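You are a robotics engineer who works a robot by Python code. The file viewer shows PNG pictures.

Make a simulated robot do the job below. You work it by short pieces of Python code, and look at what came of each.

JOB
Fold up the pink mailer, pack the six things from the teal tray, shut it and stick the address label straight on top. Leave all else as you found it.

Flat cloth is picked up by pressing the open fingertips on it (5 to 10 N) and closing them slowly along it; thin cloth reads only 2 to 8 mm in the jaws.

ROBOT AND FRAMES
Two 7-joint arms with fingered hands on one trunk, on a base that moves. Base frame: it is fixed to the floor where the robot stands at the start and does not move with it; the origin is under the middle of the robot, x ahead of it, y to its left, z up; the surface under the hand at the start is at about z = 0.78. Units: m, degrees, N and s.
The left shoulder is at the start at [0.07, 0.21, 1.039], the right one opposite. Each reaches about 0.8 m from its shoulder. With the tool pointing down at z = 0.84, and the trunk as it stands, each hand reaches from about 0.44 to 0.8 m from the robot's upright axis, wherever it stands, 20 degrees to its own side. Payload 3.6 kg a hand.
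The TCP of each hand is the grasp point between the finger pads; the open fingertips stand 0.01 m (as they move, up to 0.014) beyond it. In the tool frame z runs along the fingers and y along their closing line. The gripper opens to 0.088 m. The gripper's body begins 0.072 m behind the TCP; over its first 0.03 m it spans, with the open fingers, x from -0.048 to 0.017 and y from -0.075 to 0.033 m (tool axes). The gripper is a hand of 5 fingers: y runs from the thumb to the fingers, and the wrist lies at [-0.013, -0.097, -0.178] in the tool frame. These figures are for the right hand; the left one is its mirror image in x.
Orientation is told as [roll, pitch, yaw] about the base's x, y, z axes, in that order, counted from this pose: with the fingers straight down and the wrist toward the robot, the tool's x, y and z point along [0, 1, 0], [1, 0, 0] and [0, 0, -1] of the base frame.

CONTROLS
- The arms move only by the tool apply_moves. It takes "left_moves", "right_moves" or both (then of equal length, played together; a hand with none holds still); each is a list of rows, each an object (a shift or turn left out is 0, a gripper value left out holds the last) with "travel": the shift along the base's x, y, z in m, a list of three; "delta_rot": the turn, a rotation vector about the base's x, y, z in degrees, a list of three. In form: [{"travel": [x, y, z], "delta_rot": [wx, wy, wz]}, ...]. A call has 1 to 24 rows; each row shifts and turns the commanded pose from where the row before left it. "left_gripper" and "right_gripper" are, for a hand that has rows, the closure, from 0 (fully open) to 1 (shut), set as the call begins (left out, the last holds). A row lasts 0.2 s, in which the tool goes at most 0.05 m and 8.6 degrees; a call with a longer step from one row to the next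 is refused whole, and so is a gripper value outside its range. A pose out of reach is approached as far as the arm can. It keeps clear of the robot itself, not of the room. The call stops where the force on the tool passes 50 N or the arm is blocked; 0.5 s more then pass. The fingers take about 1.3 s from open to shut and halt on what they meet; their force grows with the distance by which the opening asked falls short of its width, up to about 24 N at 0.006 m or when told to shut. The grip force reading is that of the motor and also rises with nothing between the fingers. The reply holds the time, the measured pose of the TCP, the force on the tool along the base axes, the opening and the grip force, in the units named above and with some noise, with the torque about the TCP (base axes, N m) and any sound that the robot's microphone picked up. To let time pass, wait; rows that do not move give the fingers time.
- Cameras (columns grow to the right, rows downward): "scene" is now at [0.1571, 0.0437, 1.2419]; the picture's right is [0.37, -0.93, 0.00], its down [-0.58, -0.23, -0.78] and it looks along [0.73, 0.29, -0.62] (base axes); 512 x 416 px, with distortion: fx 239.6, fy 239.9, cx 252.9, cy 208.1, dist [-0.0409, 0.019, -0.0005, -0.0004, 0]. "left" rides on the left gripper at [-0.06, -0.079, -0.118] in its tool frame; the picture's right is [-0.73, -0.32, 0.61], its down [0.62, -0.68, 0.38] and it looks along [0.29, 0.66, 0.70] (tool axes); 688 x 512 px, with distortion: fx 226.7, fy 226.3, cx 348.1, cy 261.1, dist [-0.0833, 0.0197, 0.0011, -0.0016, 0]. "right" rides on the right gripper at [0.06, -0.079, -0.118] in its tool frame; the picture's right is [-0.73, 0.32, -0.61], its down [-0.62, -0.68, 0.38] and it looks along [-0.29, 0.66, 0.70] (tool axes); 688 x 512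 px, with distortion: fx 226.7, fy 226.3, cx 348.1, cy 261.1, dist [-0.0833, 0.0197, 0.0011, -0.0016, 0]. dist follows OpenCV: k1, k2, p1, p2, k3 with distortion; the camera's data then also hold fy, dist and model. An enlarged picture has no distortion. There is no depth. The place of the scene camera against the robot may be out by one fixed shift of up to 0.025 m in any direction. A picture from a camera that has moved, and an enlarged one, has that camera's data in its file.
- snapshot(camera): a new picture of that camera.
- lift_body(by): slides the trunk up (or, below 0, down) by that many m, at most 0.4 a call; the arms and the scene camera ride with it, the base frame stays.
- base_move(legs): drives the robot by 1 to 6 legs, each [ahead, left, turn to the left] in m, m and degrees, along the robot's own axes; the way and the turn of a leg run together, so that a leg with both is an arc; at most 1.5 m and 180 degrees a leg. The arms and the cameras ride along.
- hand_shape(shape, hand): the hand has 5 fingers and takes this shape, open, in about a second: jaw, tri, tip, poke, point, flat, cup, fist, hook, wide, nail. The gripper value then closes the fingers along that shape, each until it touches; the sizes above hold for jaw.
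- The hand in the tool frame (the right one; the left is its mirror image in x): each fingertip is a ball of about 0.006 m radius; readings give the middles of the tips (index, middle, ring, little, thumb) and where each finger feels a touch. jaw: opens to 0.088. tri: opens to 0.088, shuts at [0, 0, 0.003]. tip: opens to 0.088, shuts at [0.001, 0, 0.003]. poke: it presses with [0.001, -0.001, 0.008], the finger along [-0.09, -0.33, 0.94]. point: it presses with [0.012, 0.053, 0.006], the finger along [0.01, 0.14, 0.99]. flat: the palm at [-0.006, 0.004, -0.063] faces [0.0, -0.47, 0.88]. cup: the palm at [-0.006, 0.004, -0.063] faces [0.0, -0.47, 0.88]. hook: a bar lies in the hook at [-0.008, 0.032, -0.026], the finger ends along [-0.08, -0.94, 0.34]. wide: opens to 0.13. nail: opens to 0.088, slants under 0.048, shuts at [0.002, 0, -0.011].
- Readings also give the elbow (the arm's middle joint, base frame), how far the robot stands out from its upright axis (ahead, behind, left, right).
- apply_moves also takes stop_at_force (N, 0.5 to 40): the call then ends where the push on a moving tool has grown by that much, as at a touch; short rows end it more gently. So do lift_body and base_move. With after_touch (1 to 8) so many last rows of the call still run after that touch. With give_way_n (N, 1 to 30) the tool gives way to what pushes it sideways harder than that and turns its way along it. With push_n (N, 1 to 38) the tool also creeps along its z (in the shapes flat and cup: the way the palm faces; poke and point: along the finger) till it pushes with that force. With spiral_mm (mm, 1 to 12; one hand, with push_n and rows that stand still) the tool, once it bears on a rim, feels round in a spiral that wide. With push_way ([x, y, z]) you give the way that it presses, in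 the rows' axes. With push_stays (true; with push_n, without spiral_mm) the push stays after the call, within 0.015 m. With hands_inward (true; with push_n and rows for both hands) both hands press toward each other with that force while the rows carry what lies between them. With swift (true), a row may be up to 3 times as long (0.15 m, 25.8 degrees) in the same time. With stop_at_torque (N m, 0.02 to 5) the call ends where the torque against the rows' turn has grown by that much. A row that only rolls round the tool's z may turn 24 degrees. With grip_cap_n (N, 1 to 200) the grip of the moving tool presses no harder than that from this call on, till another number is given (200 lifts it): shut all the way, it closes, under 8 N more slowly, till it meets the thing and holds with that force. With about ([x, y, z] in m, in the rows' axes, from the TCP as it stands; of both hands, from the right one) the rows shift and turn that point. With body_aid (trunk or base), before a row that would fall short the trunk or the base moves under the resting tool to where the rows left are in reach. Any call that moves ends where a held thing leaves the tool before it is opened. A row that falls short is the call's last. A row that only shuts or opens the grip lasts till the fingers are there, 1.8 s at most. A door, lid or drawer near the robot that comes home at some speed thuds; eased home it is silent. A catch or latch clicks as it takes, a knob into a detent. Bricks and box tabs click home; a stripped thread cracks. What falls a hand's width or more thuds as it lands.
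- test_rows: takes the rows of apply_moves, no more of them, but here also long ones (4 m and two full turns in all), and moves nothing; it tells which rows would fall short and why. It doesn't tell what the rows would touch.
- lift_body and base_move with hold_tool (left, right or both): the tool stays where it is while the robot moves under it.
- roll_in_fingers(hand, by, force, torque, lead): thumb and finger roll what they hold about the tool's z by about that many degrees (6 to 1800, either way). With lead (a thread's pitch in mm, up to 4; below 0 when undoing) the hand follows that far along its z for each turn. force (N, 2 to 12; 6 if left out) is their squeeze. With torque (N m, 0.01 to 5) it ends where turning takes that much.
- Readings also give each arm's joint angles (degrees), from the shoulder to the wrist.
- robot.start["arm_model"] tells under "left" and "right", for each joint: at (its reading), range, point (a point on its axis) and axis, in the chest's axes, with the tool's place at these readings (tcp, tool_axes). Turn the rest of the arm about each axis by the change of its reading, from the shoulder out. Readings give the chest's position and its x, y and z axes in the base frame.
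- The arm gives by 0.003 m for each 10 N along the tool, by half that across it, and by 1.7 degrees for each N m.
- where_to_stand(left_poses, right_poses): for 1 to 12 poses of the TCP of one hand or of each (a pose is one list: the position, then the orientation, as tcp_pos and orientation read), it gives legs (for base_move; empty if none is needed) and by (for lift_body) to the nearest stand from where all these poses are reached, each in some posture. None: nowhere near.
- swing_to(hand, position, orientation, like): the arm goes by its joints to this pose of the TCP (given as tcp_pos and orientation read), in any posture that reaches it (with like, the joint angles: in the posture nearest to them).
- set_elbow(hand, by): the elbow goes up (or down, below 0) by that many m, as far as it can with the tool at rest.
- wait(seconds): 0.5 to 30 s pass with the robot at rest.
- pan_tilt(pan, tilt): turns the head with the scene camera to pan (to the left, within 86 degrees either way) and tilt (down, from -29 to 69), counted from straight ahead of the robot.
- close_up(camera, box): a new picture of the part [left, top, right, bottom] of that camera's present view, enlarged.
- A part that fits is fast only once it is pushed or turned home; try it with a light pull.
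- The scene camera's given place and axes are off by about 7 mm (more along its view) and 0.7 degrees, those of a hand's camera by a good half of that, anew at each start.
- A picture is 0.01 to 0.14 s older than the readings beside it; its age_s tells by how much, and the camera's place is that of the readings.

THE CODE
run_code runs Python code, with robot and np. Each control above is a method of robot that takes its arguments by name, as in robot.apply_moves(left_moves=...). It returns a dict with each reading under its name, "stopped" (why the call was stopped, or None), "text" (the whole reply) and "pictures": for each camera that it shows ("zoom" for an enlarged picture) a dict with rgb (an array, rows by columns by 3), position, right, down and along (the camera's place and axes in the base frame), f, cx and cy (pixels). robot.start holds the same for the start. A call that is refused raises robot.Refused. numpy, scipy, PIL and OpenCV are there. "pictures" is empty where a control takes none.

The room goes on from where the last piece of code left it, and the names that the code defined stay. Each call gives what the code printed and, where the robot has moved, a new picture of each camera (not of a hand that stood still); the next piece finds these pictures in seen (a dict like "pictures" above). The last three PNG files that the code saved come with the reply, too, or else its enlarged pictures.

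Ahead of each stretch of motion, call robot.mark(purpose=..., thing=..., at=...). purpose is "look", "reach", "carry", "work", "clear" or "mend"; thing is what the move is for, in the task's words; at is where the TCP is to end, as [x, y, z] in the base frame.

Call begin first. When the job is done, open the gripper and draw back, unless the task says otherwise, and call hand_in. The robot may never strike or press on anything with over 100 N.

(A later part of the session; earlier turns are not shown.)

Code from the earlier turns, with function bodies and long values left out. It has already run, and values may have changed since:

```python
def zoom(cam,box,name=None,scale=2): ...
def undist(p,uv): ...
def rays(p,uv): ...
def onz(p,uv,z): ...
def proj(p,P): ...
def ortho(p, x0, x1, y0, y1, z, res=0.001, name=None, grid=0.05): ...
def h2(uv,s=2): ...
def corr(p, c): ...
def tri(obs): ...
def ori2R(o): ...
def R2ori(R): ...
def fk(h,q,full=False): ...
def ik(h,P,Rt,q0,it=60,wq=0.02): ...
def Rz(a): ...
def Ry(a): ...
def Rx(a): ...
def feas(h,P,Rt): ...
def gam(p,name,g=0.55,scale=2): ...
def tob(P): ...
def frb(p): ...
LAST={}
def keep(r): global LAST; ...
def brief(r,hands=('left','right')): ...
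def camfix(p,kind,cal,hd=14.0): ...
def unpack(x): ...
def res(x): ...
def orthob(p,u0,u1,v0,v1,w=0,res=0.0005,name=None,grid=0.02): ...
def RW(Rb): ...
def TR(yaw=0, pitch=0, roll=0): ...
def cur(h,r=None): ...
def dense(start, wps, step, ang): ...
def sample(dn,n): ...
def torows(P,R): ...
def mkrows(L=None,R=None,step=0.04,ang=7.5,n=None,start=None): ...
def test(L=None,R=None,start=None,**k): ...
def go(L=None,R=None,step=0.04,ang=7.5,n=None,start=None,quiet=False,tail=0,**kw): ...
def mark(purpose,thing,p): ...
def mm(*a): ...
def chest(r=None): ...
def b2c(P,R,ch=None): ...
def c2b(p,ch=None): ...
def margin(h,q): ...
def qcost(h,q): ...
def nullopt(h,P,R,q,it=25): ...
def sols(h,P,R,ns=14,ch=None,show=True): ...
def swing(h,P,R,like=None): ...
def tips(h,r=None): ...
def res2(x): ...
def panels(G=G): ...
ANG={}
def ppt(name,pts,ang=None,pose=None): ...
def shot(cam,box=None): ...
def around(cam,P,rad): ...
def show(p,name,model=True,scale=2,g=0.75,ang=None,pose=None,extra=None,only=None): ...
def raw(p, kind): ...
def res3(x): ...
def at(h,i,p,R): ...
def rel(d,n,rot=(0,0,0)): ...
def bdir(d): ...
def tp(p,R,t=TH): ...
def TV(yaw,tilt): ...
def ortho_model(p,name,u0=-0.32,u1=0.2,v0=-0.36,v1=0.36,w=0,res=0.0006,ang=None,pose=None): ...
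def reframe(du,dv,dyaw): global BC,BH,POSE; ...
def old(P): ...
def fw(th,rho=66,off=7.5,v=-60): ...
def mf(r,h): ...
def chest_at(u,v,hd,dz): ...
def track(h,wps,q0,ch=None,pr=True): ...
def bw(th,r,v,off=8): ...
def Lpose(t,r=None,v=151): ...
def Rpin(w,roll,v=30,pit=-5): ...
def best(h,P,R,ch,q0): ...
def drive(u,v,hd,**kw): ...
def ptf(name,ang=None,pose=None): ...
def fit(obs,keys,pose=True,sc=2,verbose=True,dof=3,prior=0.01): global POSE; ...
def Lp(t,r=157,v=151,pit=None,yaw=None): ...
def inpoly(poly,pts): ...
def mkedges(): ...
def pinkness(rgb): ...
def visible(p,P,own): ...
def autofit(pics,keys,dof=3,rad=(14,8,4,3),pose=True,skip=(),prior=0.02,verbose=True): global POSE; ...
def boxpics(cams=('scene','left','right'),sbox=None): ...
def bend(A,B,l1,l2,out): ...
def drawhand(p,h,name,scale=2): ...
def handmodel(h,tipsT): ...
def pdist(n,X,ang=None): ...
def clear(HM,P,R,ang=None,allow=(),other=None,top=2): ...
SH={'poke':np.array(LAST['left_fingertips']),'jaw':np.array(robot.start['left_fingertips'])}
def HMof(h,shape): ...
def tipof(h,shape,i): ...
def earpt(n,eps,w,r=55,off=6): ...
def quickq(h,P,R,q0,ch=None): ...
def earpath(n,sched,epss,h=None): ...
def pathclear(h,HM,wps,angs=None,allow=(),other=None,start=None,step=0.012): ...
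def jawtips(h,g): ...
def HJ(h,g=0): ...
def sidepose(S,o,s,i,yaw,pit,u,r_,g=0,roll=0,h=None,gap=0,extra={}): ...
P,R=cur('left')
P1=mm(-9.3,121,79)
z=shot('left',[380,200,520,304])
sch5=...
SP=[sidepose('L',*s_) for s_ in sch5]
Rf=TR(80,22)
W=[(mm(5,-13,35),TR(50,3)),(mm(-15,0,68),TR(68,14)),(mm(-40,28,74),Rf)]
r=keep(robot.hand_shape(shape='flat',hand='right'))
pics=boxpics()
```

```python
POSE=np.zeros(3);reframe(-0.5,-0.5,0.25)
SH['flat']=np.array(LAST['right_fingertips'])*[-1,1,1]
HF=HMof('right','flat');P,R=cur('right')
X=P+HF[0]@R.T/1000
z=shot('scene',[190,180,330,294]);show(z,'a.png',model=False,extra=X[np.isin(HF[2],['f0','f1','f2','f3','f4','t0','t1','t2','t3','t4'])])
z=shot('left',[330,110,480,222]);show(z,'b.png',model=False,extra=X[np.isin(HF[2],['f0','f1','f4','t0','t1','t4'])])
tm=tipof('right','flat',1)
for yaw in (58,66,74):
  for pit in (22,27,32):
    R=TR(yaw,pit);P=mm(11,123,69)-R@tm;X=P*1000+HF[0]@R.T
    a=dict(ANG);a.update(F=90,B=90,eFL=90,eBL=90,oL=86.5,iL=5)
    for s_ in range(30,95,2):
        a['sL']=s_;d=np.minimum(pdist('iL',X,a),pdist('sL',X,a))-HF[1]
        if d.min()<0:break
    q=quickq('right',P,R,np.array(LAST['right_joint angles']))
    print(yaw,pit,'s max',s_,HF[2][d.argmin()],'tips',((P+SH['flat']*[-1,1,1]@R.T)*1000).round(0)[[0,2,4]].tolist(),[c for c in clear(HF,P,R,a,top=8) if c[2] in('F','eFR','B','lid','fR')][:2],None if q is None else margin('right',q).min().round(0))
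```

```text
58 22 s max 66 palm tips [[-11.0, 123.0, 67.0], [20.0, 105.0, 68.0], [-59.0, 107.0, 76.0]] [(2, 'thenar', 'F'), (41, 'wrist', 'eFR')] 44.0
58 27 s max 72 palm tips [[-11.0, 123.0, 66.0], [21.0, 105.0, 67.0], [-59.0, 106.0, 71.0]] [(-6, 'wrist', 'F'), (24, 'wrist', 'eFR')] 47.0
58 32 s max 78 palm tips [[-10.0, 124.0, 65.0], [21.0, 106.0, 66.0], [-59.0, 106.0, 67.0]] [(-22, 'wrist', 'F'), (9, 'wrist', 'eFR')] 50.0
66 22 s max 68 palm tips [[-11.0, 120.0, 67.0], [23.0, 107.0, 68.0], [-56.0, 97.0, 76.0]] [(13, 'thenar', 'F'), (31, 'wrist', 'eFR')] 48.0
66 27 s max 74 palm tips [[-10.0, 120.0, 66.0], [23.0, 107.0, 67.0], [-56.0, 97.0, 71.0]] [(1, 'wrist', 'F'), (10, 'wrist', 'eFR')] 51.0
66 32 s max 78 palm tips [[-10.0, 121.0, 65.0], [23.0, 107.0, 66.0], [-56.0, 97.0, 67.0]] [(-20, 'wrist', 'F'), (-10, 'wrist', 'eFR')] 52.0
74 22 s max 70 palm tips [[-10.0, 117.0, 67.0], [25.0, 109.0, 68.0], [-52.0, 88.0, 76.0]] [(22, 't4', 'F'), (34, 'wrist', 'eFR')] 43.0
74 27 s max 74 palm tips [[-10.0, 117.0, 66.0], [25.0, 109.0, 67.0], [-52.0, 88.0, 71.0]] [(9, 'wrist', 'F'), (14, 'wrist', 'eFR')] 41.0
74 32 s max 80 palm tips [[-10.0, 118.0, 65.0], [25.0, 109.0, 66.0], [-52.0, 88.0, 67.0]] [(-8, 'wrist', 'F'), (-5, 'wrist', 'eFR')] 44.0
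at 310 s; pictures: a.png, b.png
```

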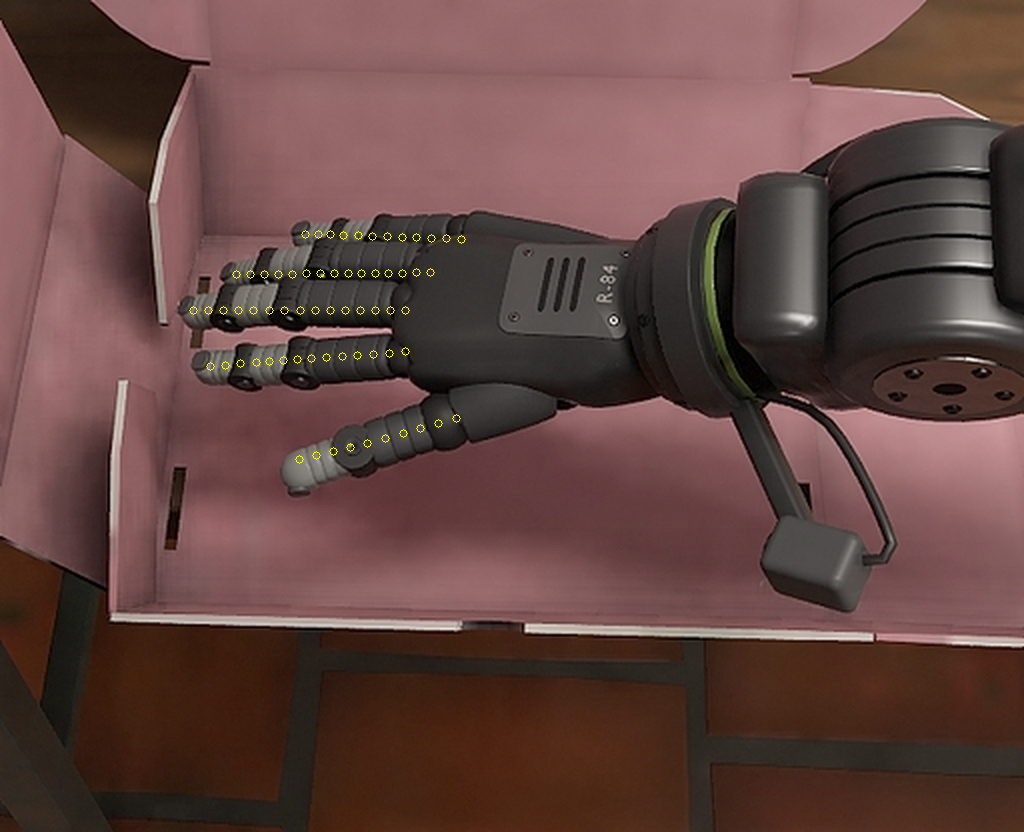

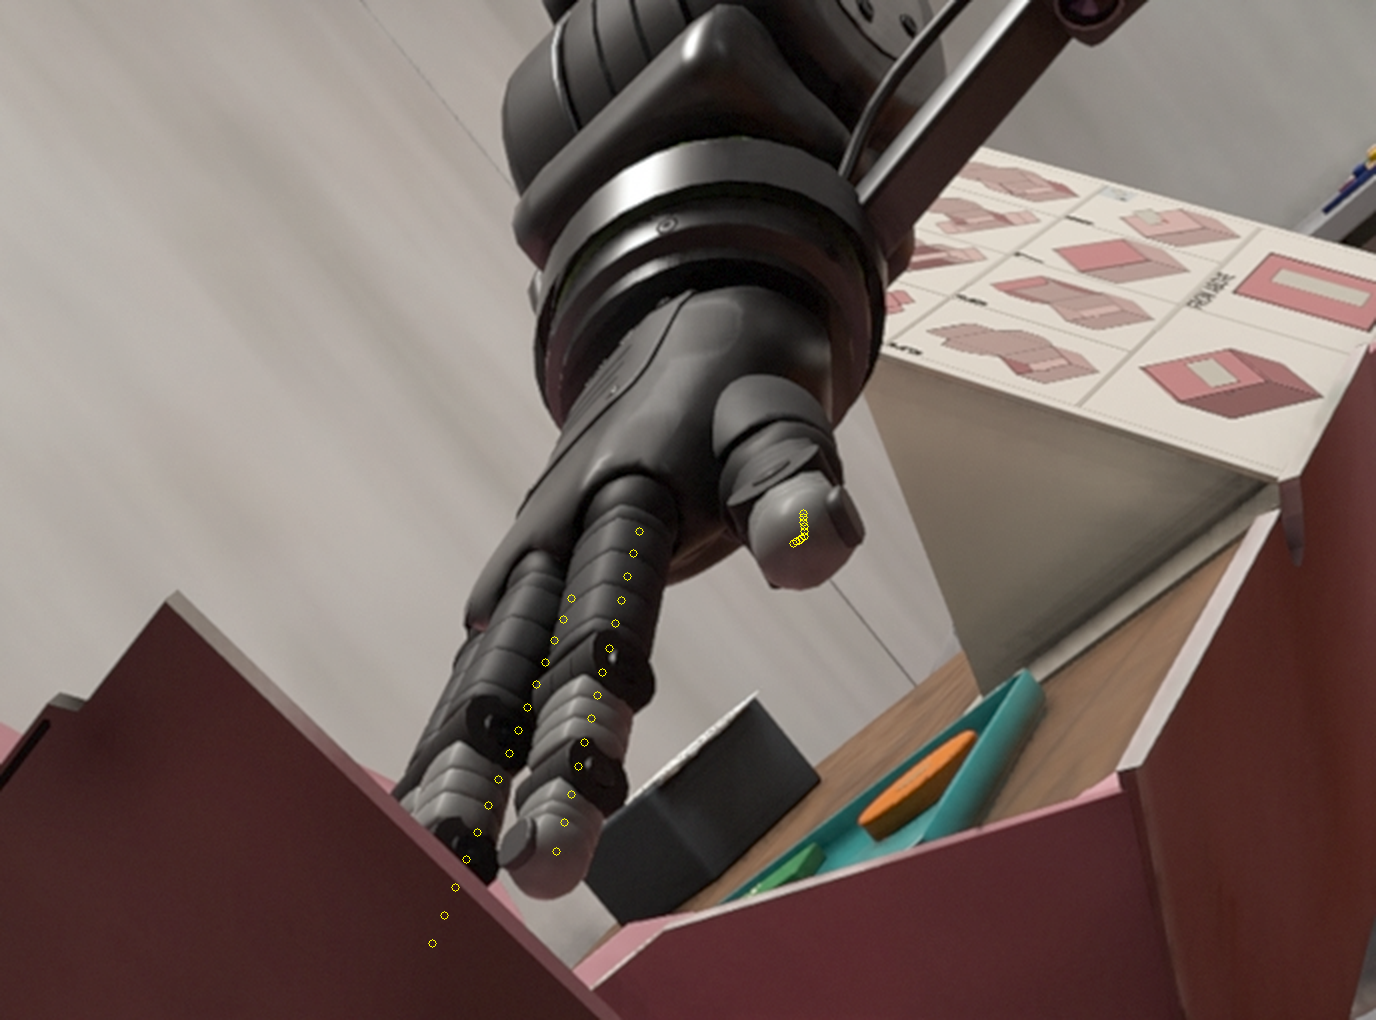

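```python
Rf=TR(78,24)
def tiparc(n,wallang,fi,dv,h='right',R=None,hl=(68.6,72.1),dw=0):
    a=dict(ANG);a[n[1]]=wallang;su=1 if n[1]=='B' else -1;sg=1 if n[2]=='L' else -1
    p=ppt(n,[(su*(81.3+hl[0]),sg*(122.8+hl[1]),-1.4)],a)[0]+mm(0,sg*dv,dw)
    return tp(p,Rf if R is None else R,tipof(h,'flat',fi))
WF=[tiparc('eFL',ANG['F'],0,3,dw=9),tiparc('eFL',ANG['F'],0,3)]+[tiparc('eFL',x,0,3) for x in (73,79,85)]
WB0=[tiparc('eFL',80,0,3,dw=8),tiparc('eBL',ANG['B'],1,3,dw=9)]
WB0.insert(1,((WB0[0][0]+WB0[1][0])/2+mm(-8,0,7),Rf))
for P,R in WF+WB0: print((P*1000).round(0),((P+R@tipof('right','flat',1))*1000).round(0),clear(HF,P,R,top=4))
mark('work','front-left ear of the pink mailer',WF[-1][0])
r=go(R=[WF[0]]+[w+(0.5,) for w in WF[1:]],step=0.016,ang=6,tail=1)
pics=boxpics();ANG['F']=84
autofit(pics,['F','B','eFL','eBL'],3,prior=0.05)
show(pics[0],'a.png',model=True);show(pics[2],'c.png',model=True)
```

```text
[-46.  67.  55.] [-22. 138. 102.] [(8, 't0', 'eFL'), (28, 't1', 'iL'), (35, 't1', 'sL'), (36, 't3', 'eBL')]
[-46.  67.  46.] [-22. 138.  93.] [(-1, 't0', 'eFL'), (26, 't1', 'iL'), (30, 't1', 'sL'), (32, 't1', 'oL')]
[-36.  67.  41.] [-12. 138.  88.] [(-4, 't0', 'eFL'), (25, 't1', 'iL'), (25, 't2', 'eBL'), (27, 't1', 'sL')]
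[-27.  67.  35.] [ -3. 138.  82.] [(1, 't0', 'eFL'), (14, 't2', 'eBL'), (24, 'cam', 'F'), (25, 't1', 'iL')]
[-19.  67.  29.] [  5. 138.  76.] [(4, 't2', 'eBL'), (6, 't0', 'eFL'), (18, 'cam', 'F'), (23, 't1', 'oL')]
[-26.  67.  42.] [ -2. 138.  89.] [(5, 't0', 'eFL'), (16, 't2', 'eBL'), (26, 't1', 'iL'), (28, 't1', 'sL')]
[-10.  62.  55.] [ 14. 134. 102.] [(11, 't2', 'eBL'), (25, 't0', 'eFL'), (32, 't1', 'iL'), (39, 't1', 'sL')]
[22. 58. 54.] [ 46. 129. 101.] [(8, 't1', 'eBL'), (36, 't1', 'iL'), (41, 't1', 'sL'), (41, 't4', 'eFL')]
t 312.5 stopped: None base [-0.2095, 0.4237, 18.6]
  right uvw [-19.5  66.5  29.7] ori [0.0, -24.0, 95.7] F [ 0.2 -0.4 -0.4] open 0.0 grip 0.1 q [69.9, 23.9, -118.5, 88.0, 56.7, 6.8, 11.2]
    right joints allow a turn about the tool's z of : [90.0, -270.0]
pose [0.5 0.  0. ] {'F': (74.5, 39), 'B': (64.7, 1), 'eFL': (86.6, 20), 'eBL': (87.1, 19)} med px 0.7 n 571
at 313 s; pictures: scene, right, a.png, c.png
```

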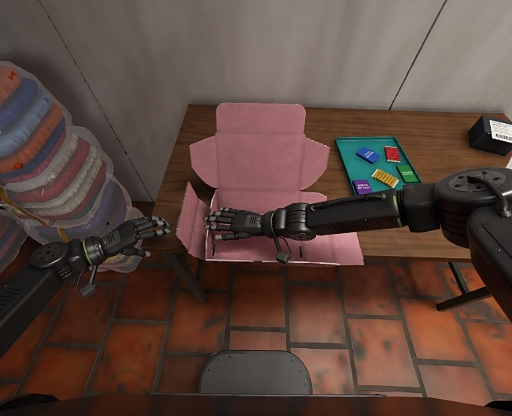

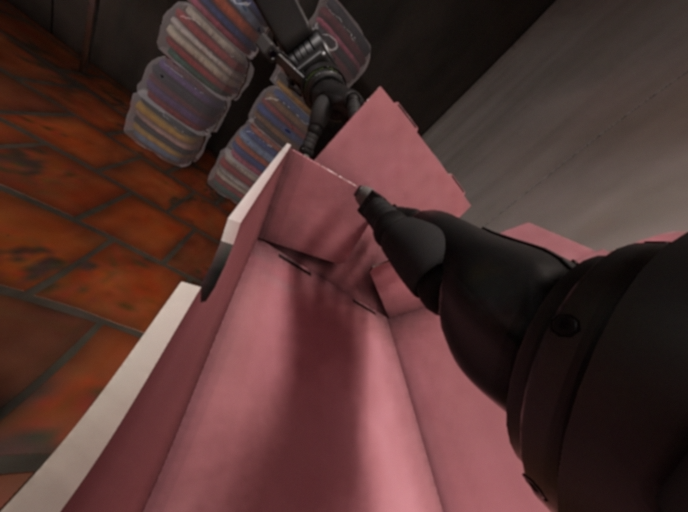

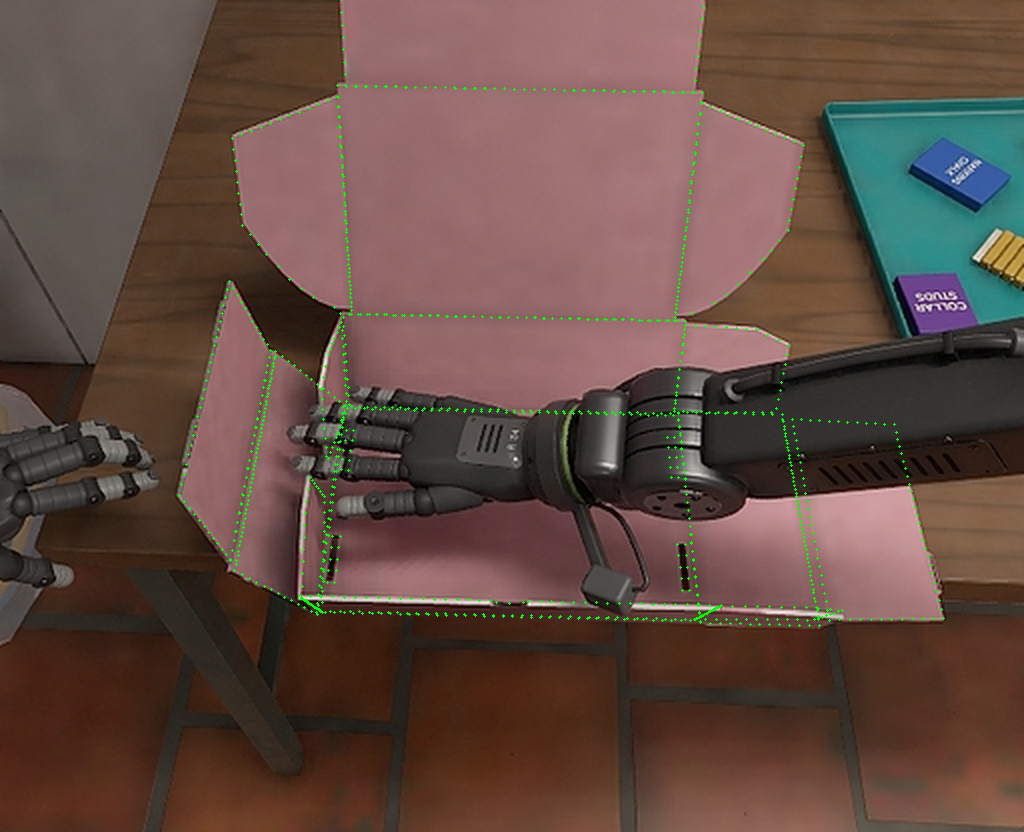

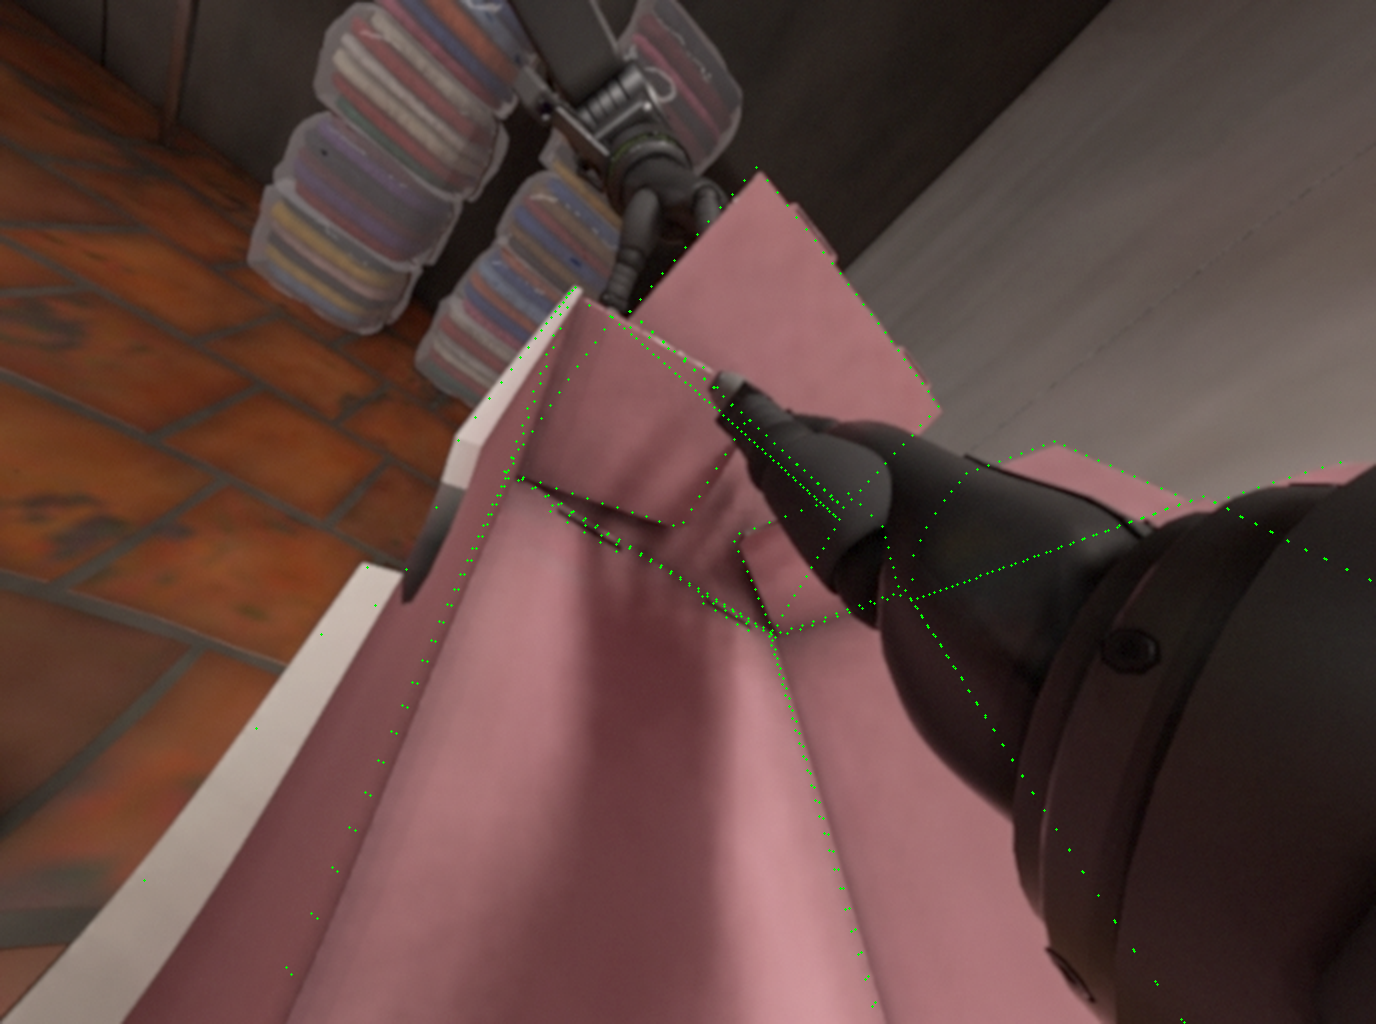

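```python
print((tips('right')*1000).round(1), np.array(LAST['right_fingertips'])*1000)
z=shot('scene',[190,200,240,241]);show(z,'a.png',model=True,extra=tips('right'),only=['eFL','eBL'])
z=shot('left',[360,170,450,237]);show(z,'b.png',model=True,extra=tips('right'),only=['eFL','eBL'],g=0.55)
print((ppt('eFL',[(-141,199.5),(-153.5,174)])*1000).round(1))
```

```text
[[-15.7 132.6  79.3]
 [  4.8 137.9  81.4]
 [ 21.1 126.4  81.1]
 [ 36.2 101.3  83.9]
 [-47.3  99.8  85.1]] [[  9.9  80.  -18.7]
 [ -9.1  89.5 -16.8]
 [-27.4  82.1 -19.7]
 [-47.4  63.7 -31. ]
 [ 34.   47.1 -39.7]]
[[-22.9 126.   76.7]
 [-50.8 124.5  82. ]]
at 313 s; pictures: a.png, b.png
```

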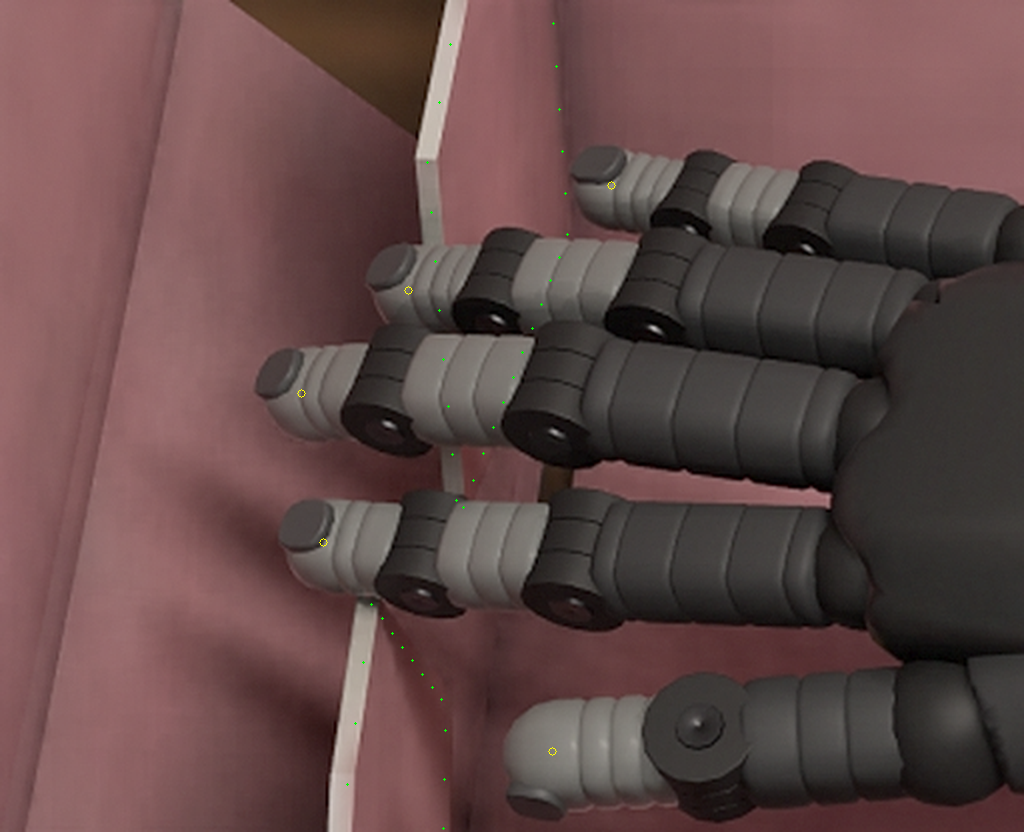

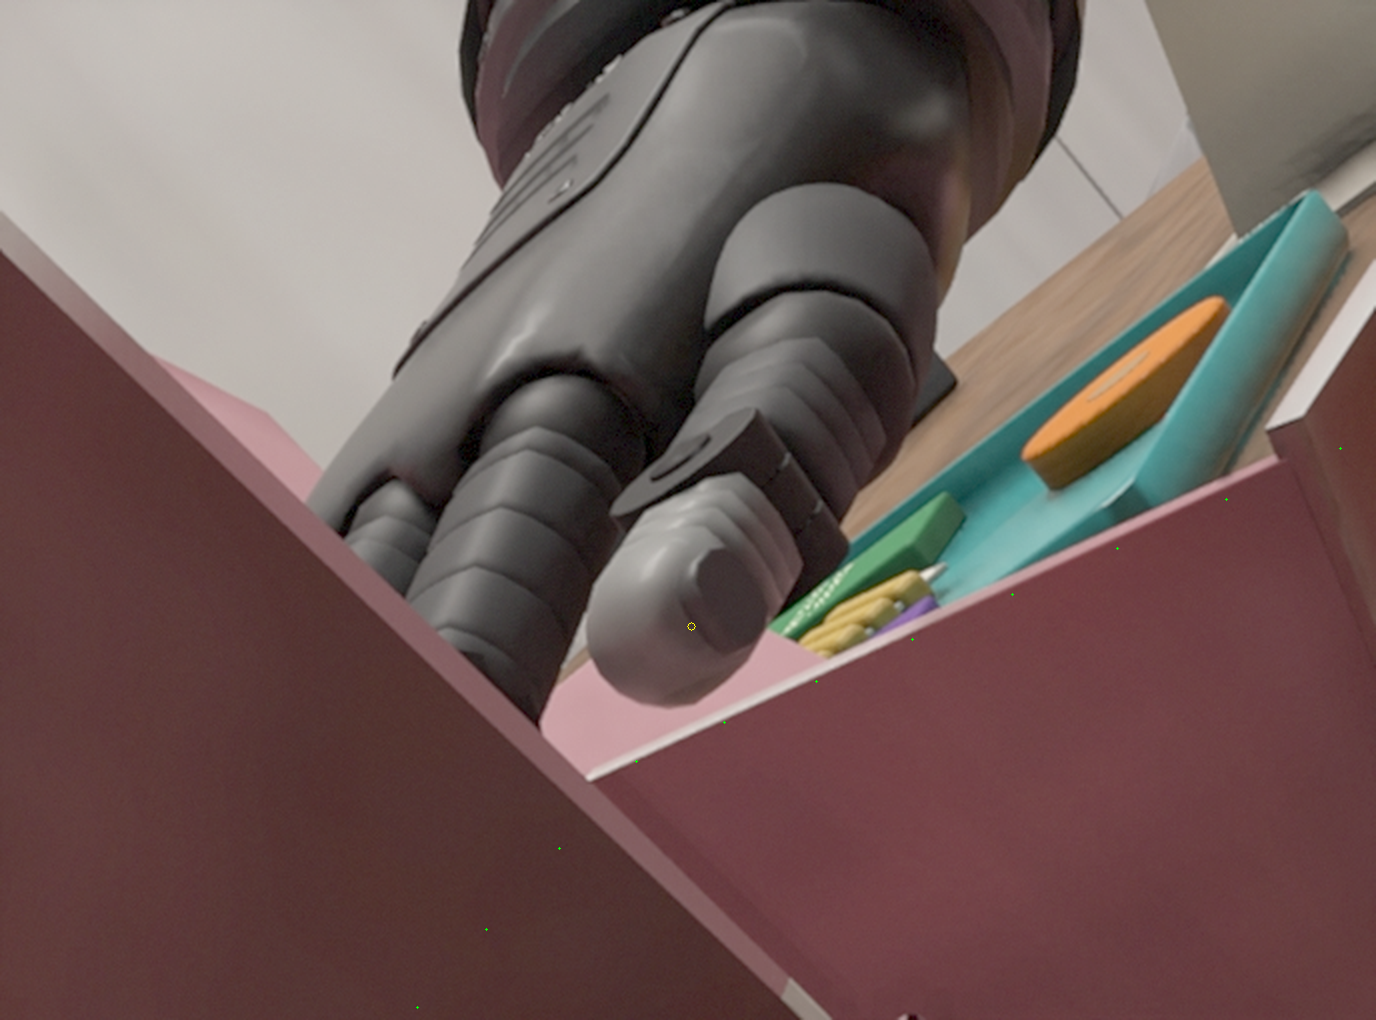

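```python
POSE=np.zeros(3)
SH['flat']=np.array(LAST['right_fingertips'])*[-1,1,1];HF=HMof('right','flat');tm=tipof('right','flat',1)
Rf=TR(78,23)
hl0=(72.6,64);hl1=(70.2,69)
P,R=cur('right')
WF=[(P+mm(-2,-1,8),Rf),tiparc('eFL',74.5,0,3,hl=hl0,dw=4),tiparc('eFL',78,0,3,hl=hl0),tiparc('eFL',82,0,3,hl=(71.4,66.5)),tiparc('eFL',86,0,3,hl=hl1)]
for P,R in WF: print((P*1000).round(0),((P+R@tipof('right','flat',0))*1000).round(0),clear(HF,P,R,top=4))
mark('mend','front-left ear of the pink mailer',WF[-1][0])
r=go(R=WF,step=0.008,ang=6,tail=1)
pics=boxpics();ANG['F']=84
autofit(pics,['F','B','eFL','eBL'],3,prior=0.05)
print((tips('right')*1000).round(1))
z=shot('scene',[190,200,240,241]);show(z,'a.png',model=True,extra=tips('right'),only=['eFL','eBL'])
```

```text
[-22.  65.  38.] [-17. 132.  86.] [(5, 't0', 'eFL'), (10, 't2', 'eBL'), (25, 't1', 'iL'), (26, 'cam', 'F')]
[-43.  63.  41.] [-39. 130.  90.] [(3, 't0', 'eFL'), (29, 't1', 'iL'), (31, 'f4', 'F'), (31, 't1', 'sL')]
[-38.  63.  35.] [-34. 130.  83.] [(-2, 't0', 'eFL'), (24, 't2', 'eBL'), (28, 't1', 'iL'), (28, 't1', 'sL')]
[-30.  63.  30.] [-26. 130.  79.] [(-4, 't0', 'eFL'), (14, 't2', 'eBL'), (21, 'cam', 'F'), (27, 't1', 'iL')]
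[-22.  63.  25.] [-17. 130.  74.] [(-2, 't0', 'eFL'), (5, 't2', 'eBL'), (14, 'cam', 'F'), (24, 't1', 'oL')]
t 315.0 stopped: None base [-0.2095, 0.4237, 18.6]
  right uvw [-20.9  62.1  23.6] ori [-0.1, -23.1, 95.7] F [0.2 0.3 0.6] open 0.0 grip 0.1 q [69.4, 23.9, -118.6, 87.6, 56.3, 6.2, 11.1]
    right_touch : [[0.0108, 0.0761, -0.0163], None, None, None, None]
    right joints allow a turn about the tool's z of : [0.0, -270.0]
pose [-0.1 -0.1  0.1] {'F': (86.3, 71), 'B': (64.6, 1), 'eFL': (87.2, 20), 'eBL': (87.0, 25)} med px 0.74 n 614
[[-15.7 128.8  72.6]
 [  3.6 134.3  74.1]
 [ 19.8 122.7  73.9]
 [ 35.   97.7  77.1]
 [-48.5  96.3  78.5]]
at 315 s; pictures: scene, right, a.png
```

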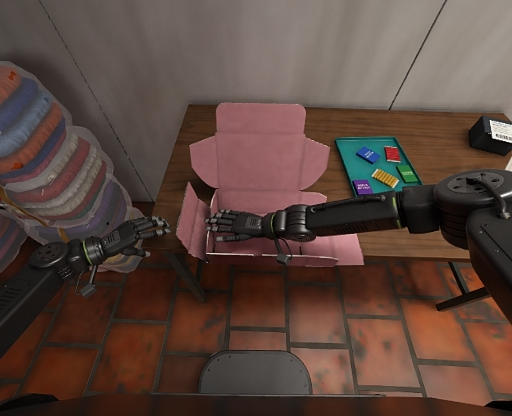

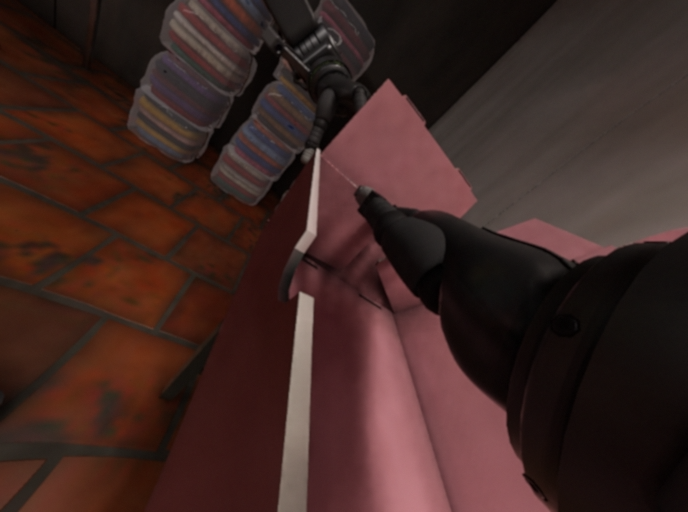

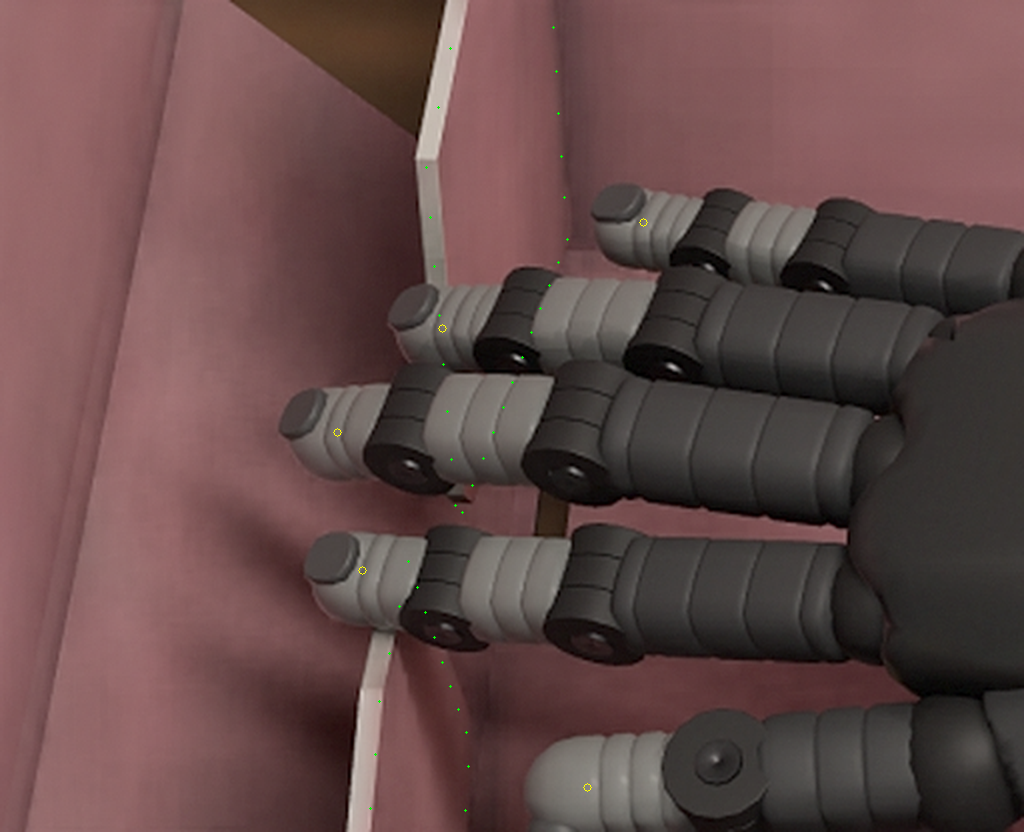

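```python
POSE=np.zeros(3);ANG['F']=79
Rf=TR(78,21.5)
P,R=cur('right')
b0=tiparc('eBL',64.6,1,2,hl=(73.2,62.5),dw=6)
WB=[(P+mm(-3,-1,14),Rf),(P+mm(6,-4,26),Rf),b0]
WP=[tiparc('eBL',x,1,dv,hl=hl) for x,dv,hl in [(66,2,(73.2,62.5)),(72,2,(72.3,64.5)),(78,2,(71.2,66.7)),(84,1.5,(70,69.2)),(89,0.5,(68.8,71.6))]]
for (P,R),b in zip(WB+WP,[64.6]*3+[66,72,78,84,89]): print((P*1000).round(0),((P+R@tm)*1000).round(0),clear(HF,P,R,dict(ANG,B=b),top=4))
mark('work','back-left ear of the pink mailer',WP[-1][0])
r=go(R=WB+[w+(0.5,) for w in WP],step=0.018,ang=6,tail=2)
pics=boxpics();ANG['B']=88
autofit(pics,['F','B','lid','eFL','eBL'],3,prior=0.05,rad=(20,12,6,3))
print((tips('right')*1000).round(1))
show(pics[0],'b.png');show(pics[2],'c.png')
z=shot('scene',[190,200,240,241]);show(z,'a.png',model=True,extra=tips('right'),only=['eFL','eBL'])
```

```text
[-24.  61.  38.] [  1. 135.  86.] [(4, 't0', 'eFL'), (12, 't2', 'eBL'), (28, 't1', 'iL'), (29, 't1', 'sL')]
[-15.  58.  50.] [ 10. 132.  98.] [(11, 't2', 'eBL'), (18, 't0', 'eFL'), (33, 't1', 'iL'), (38, 't1', 'sL')]
[31. 55. 49.] [ 56. 128.  98.] [(4, 't0', 'eBL'), (31, 't3', 'lid'), (34, 't3', 'B'), (36, 't1', 'iL')]
[29. 55. 43.] [ 54. 128.  91.] [(-1, 't1', 'eBL'), (28, 't3', 'lid'), (30, 't3', 'B'), (35, 't1', 'iL')]
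[17. 55. 39.] [ 42. 128.  87.] [(-1, 't1', 'eBL'), (28, 't3', 'lid'), (29, 't3', 'B'), (34, 't0', 'eFL')]
[ 6. 55. 34.] [ 31. 128.  82.] [(-1, 't1', 'eBL'), (22, 't0', 'eFL'), (26, 'cam', 'F'), (29, 't3', 'B')]
[-5. 54. 27.] [ 20. 128.  76.] [(-1, 't1', 'eBL'), (10, 't0', 'eFL'), (17, 'cam', 'F'), (31, 't1', 'oL')]
[-14.  54.  20.] [ 11. 127.  69.] [(-1, 't1', 'eBL'), (1, 't0', 'eFL'), (11, 'cam', 'F'), (28, 't1', 'oL')]
t 318.3 stopped: None base [-0.2095, 0.4237, 18.6]
  right uvw [-14.2  52.8  20.7] ori [-0.1, -21.6, 95.7] F [-0.6 -0.8  1.7] open 0.0807 grip 0.1 q [72.5, 22.9, -122.8, 86.5, 56.9, 8.1, 13.6]
    left_mean force : [-0.24, 0.32, 0.24]
    right_mean force : [-0.62, -0.34, 1.82]
    right_touch : [None, [-0.01, 0.0841, -0.0118], [-0.0296, 0.0878, -0.0195], None, None]
    right joints allow a turn about the tool's z of : [0.0, -280.0]
pose [-0.4  0.1  0.1] {'F': (80.0, 61), 'B': (87.6, 3), 'lid': (0.2, 9), 'eFL': (86.5, 15), 'eBL': (90.6, 16)} med px 0.68 n 604
[[-10.  120.6  70.3]
 [  8.8 126.   68. ]
 [ 26.8 114.8  69.2]
 [ 42.   89.8  73. ]
 [-41.5  88.4  74.9]]
at 318 s; pictures: scene, right, b.png, c.png, a.png
```

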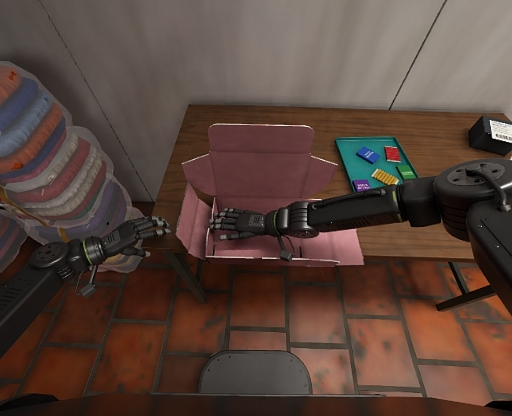

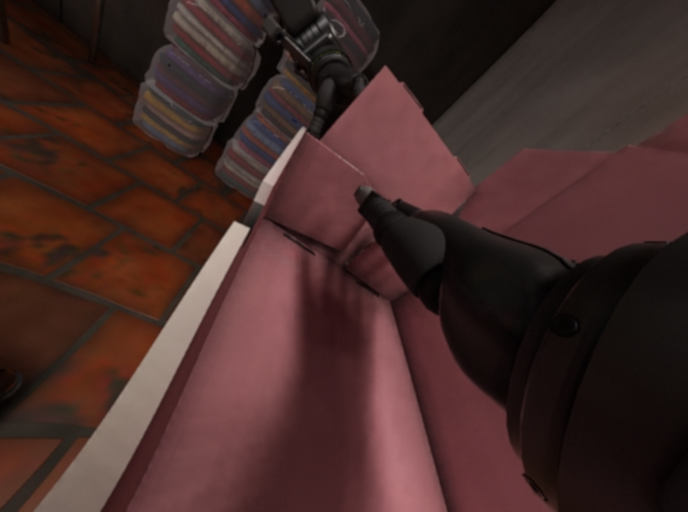

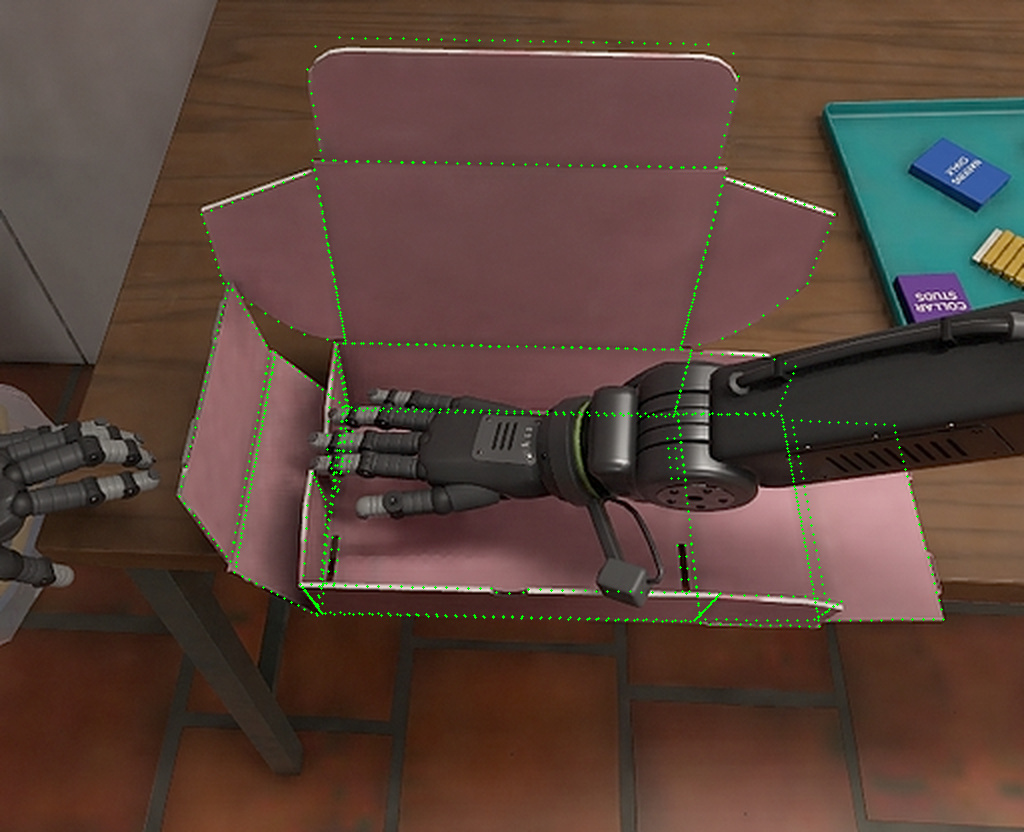

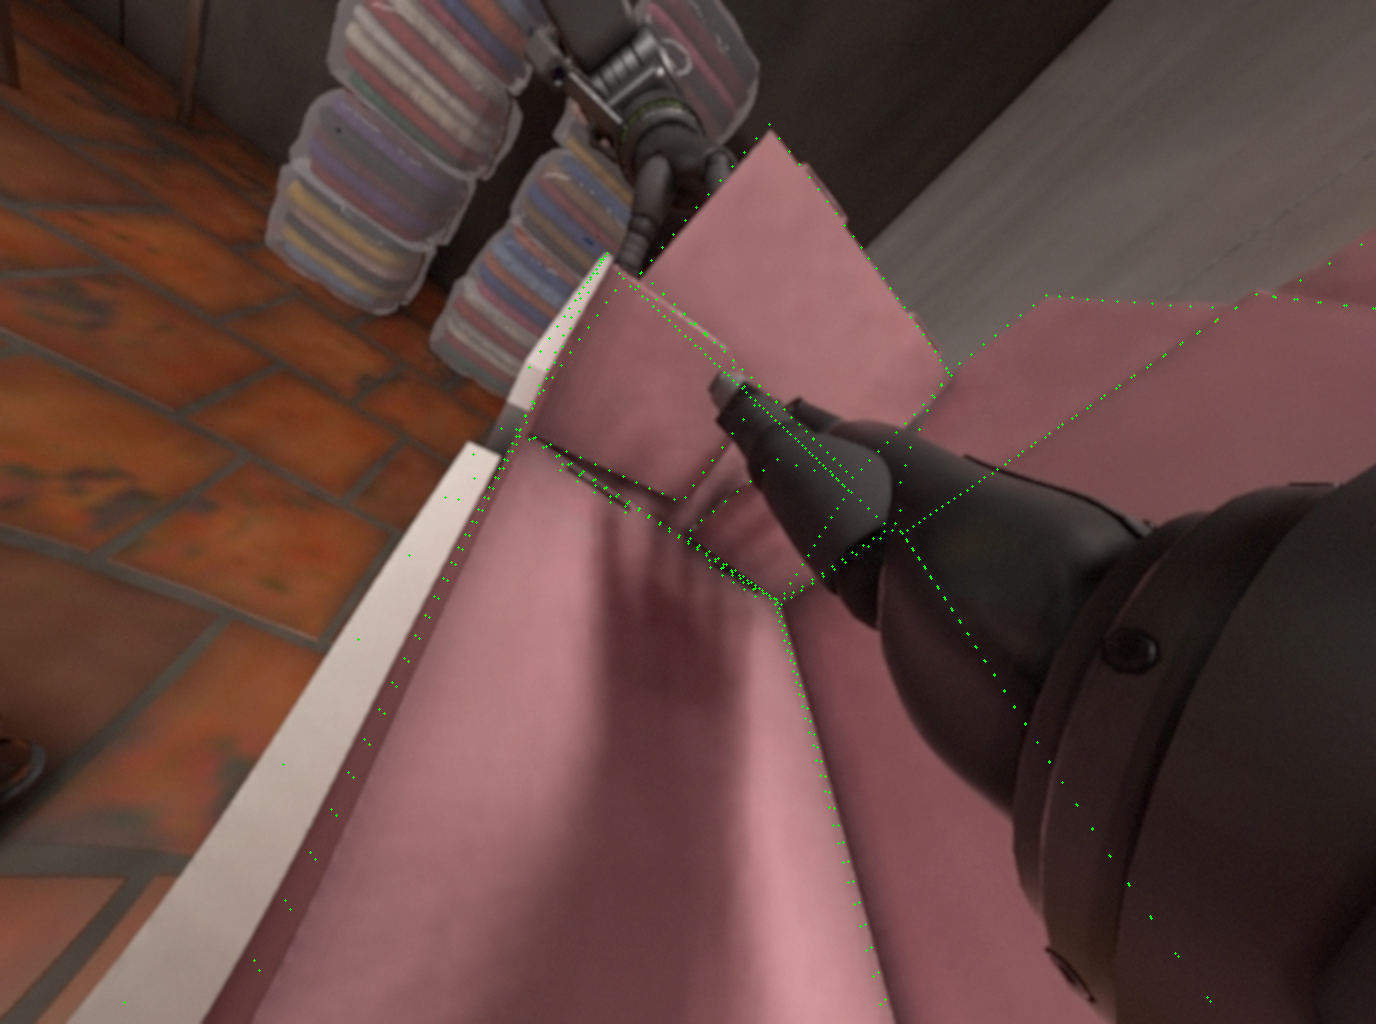

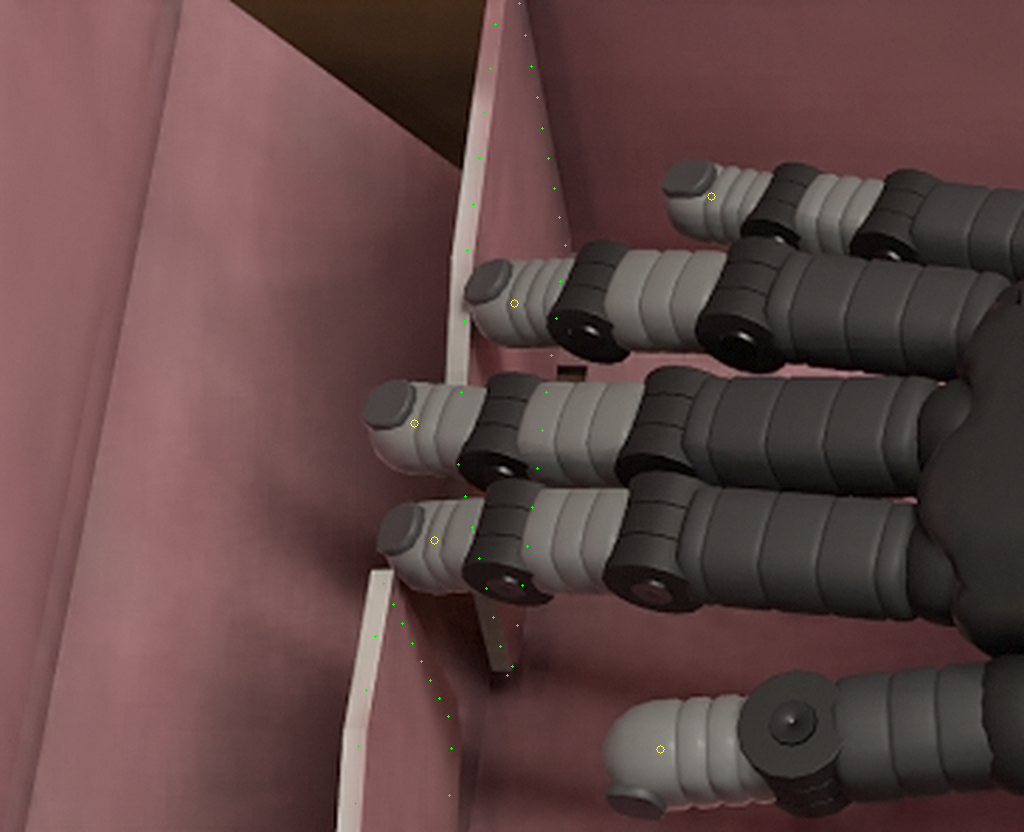

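```python
POSE=np.zeros(3)
P,R=cur('right')
mark('work','back-left ear of the pink mailer',P+mm(-1,-2,-4))
r=go(R=[(P+mm(-1.2,-2.5,-5),R)],n=4,stop_at_force=3.5,tail=2)
ANG.update(B=90,F=80,eBL=90,eFL=89)
SH['flat']=np.array(LAST['right_fingertips'])*[-1,1,1];oth=(HMof('right','flat'),)+cur('right');print((tips('right')*1000).round(1))
sch6=[(58,14,8,-68,40,-18,54),(72,14,8,-76,39,-10,54),(85,16,8,-85,37,0,54),(87,30,8,-89,35,3,54),(88,45,8,-90,32,4,54),(89,58,9,-90,28,4,54)]
SP=[sidepose('L',*s_) for s_ in sch6]
for s_,(P,R,a,off) in zip(sch6,SP):
    Sx,Rr,Nm=oth[0];X=oth[1]*1000+Sx@oth[2].T
    print(s_[:3],(P*1000).round(0),clear(HJ('left'),P,R,a,other=oth,top=3),'panel to right hand',(pdist('iL',X,a)-Rr).min().round(1))
mark('work','left side wall of the pink mailer',SP[-1][0])
r=go(L=[s_[:2] for s_ in SP[:3]]+[s_[:2]+(0.6,) for s_ in SP[3:]],step=0.022,ang=6,tail=2)
print(mf(r,'left'),mf(r,'right'));print((tips('right')*1000).round(1))
pics=boxpics();ANG.update(oL=89,sL=58,iL=9)
autofit(pics,['oL','sL','iL','F','B','lid','T','fL'],3,prior=0.05)
show(pics[0],'a.png');show(pics[1],'b.png',model=False);show(pics[2],'c.png')
```

```text
t 319.6 stopped: None base [-0.2095, 0.4237, 18.6]
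  right uvw [-15.3  50.1  15.5] ori [-0.1, -21.6, 95.8] F [-1.6 -0.   1.9] open 0.0807 grip 0.0 q [72.0, 22.8, -123.1, 86.0, 56.7, 8.6, 13.5]
    left_mean force : [-0.38, -0.02, -0.03]
    right_mean force : [-1.24, -0.25, 1.21]
    right_touch : [None, [-0.0086, 0.088, -0.0143], None, None, None]
    right joints allow a turn about the tool's z of : [0.0, -270.0]
[[-11.2 118.   65.1]
 [  6.6 124.2  64.7]
 [ 25.6 112.1  64. ]
 [ 40.8  87.2  67.8]
 [-42.7  85.7  69.7]]
(58, 14, 8) [-41. 224.  92.] [(0, 't0', 'iL'), (46, 't0', 'sL'), (53, 't0', 'oL')] panel to right hand 38.5
(72, 14, 8) [-28. 194. 104.] [(0, 't0', 'iL'), (47, 't0', 'sL'), (50, 't3', 'fL')] panel to right hand 23.2
(85, 16, 8) [-12. 162. 108.] [(0, 't0', 'iL'), (40, 'palm', 'fL'), (47, 't0', 'sL')] panel to right hand 12.6
(87, 30, 8) [ -7. 144. 104.] [(0, 't0', 'iL'), (29, 'palm', 'fL'), (44, 't3', 'lid')] panel to right hand 11.0
(88, 45, 8) [ -5. 131.  97.] [(0, 't0', 'iL'), (29, 'palm', 'fL'), (32, 't0', 'other f1')] panel to right hand 9.1
(89, 58, 9) [ -5. 121.  87.] [(0, 't0', 'iL'), (17, 't0', 'other f1'), (30, 't4', 'oL')] panel to right hand 7.3
t 322.6 stopped: None base [-0.2095, 0.4237, 18.6]
  left uvw [ -3.4 120.6  87. ] ori [-0.3, -28.5, -72.4] F [-0.1  1.8  1.4] open 0.0869 grip 0.0 q [27.0, 39.4, -38.0, 85.0, 111.1, -67.1, -82.2]
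    left_mean force : [-0.61, 1.91, 1.57]
    left_touch : [None, [0.0082, 0.0527, 0.0094], None, None, None]
    right_mean force : [1.34, -1.78, 2.02]
    right_touch : [[0.0133, 0.0873, -0.0192], [-0.0118, 0.0846, -0.0145], None, None, None]
    left joints allow a turn about the tool's z of : [100.0, -50.0]
[-0.    2.01  1.57] [ 0.74 -2.1   2.02]
[[-10.4 118.6  64.3]
 [ 10.4 123.5  62.7]
 [ 25.5 111.3  66.5]
 [ 41.1  86.7  68.3]
 [-42.4  86.1  70.2]]
pose [ 2.2  2.3 -1.4] {'oL': (87.7, 37), 'sL': (54.8, 1), 'iL': (16.7, 55), 'F': (79.3, 58), 'B': (88.4, 1), 'lid': (2.6, 12), 'T': (-4.2, 72), 'fL': (6.7, 58)} med px 0.51 n 485
at 323 s; pictures: scene, right, left, a.png, b.png, c.png
```

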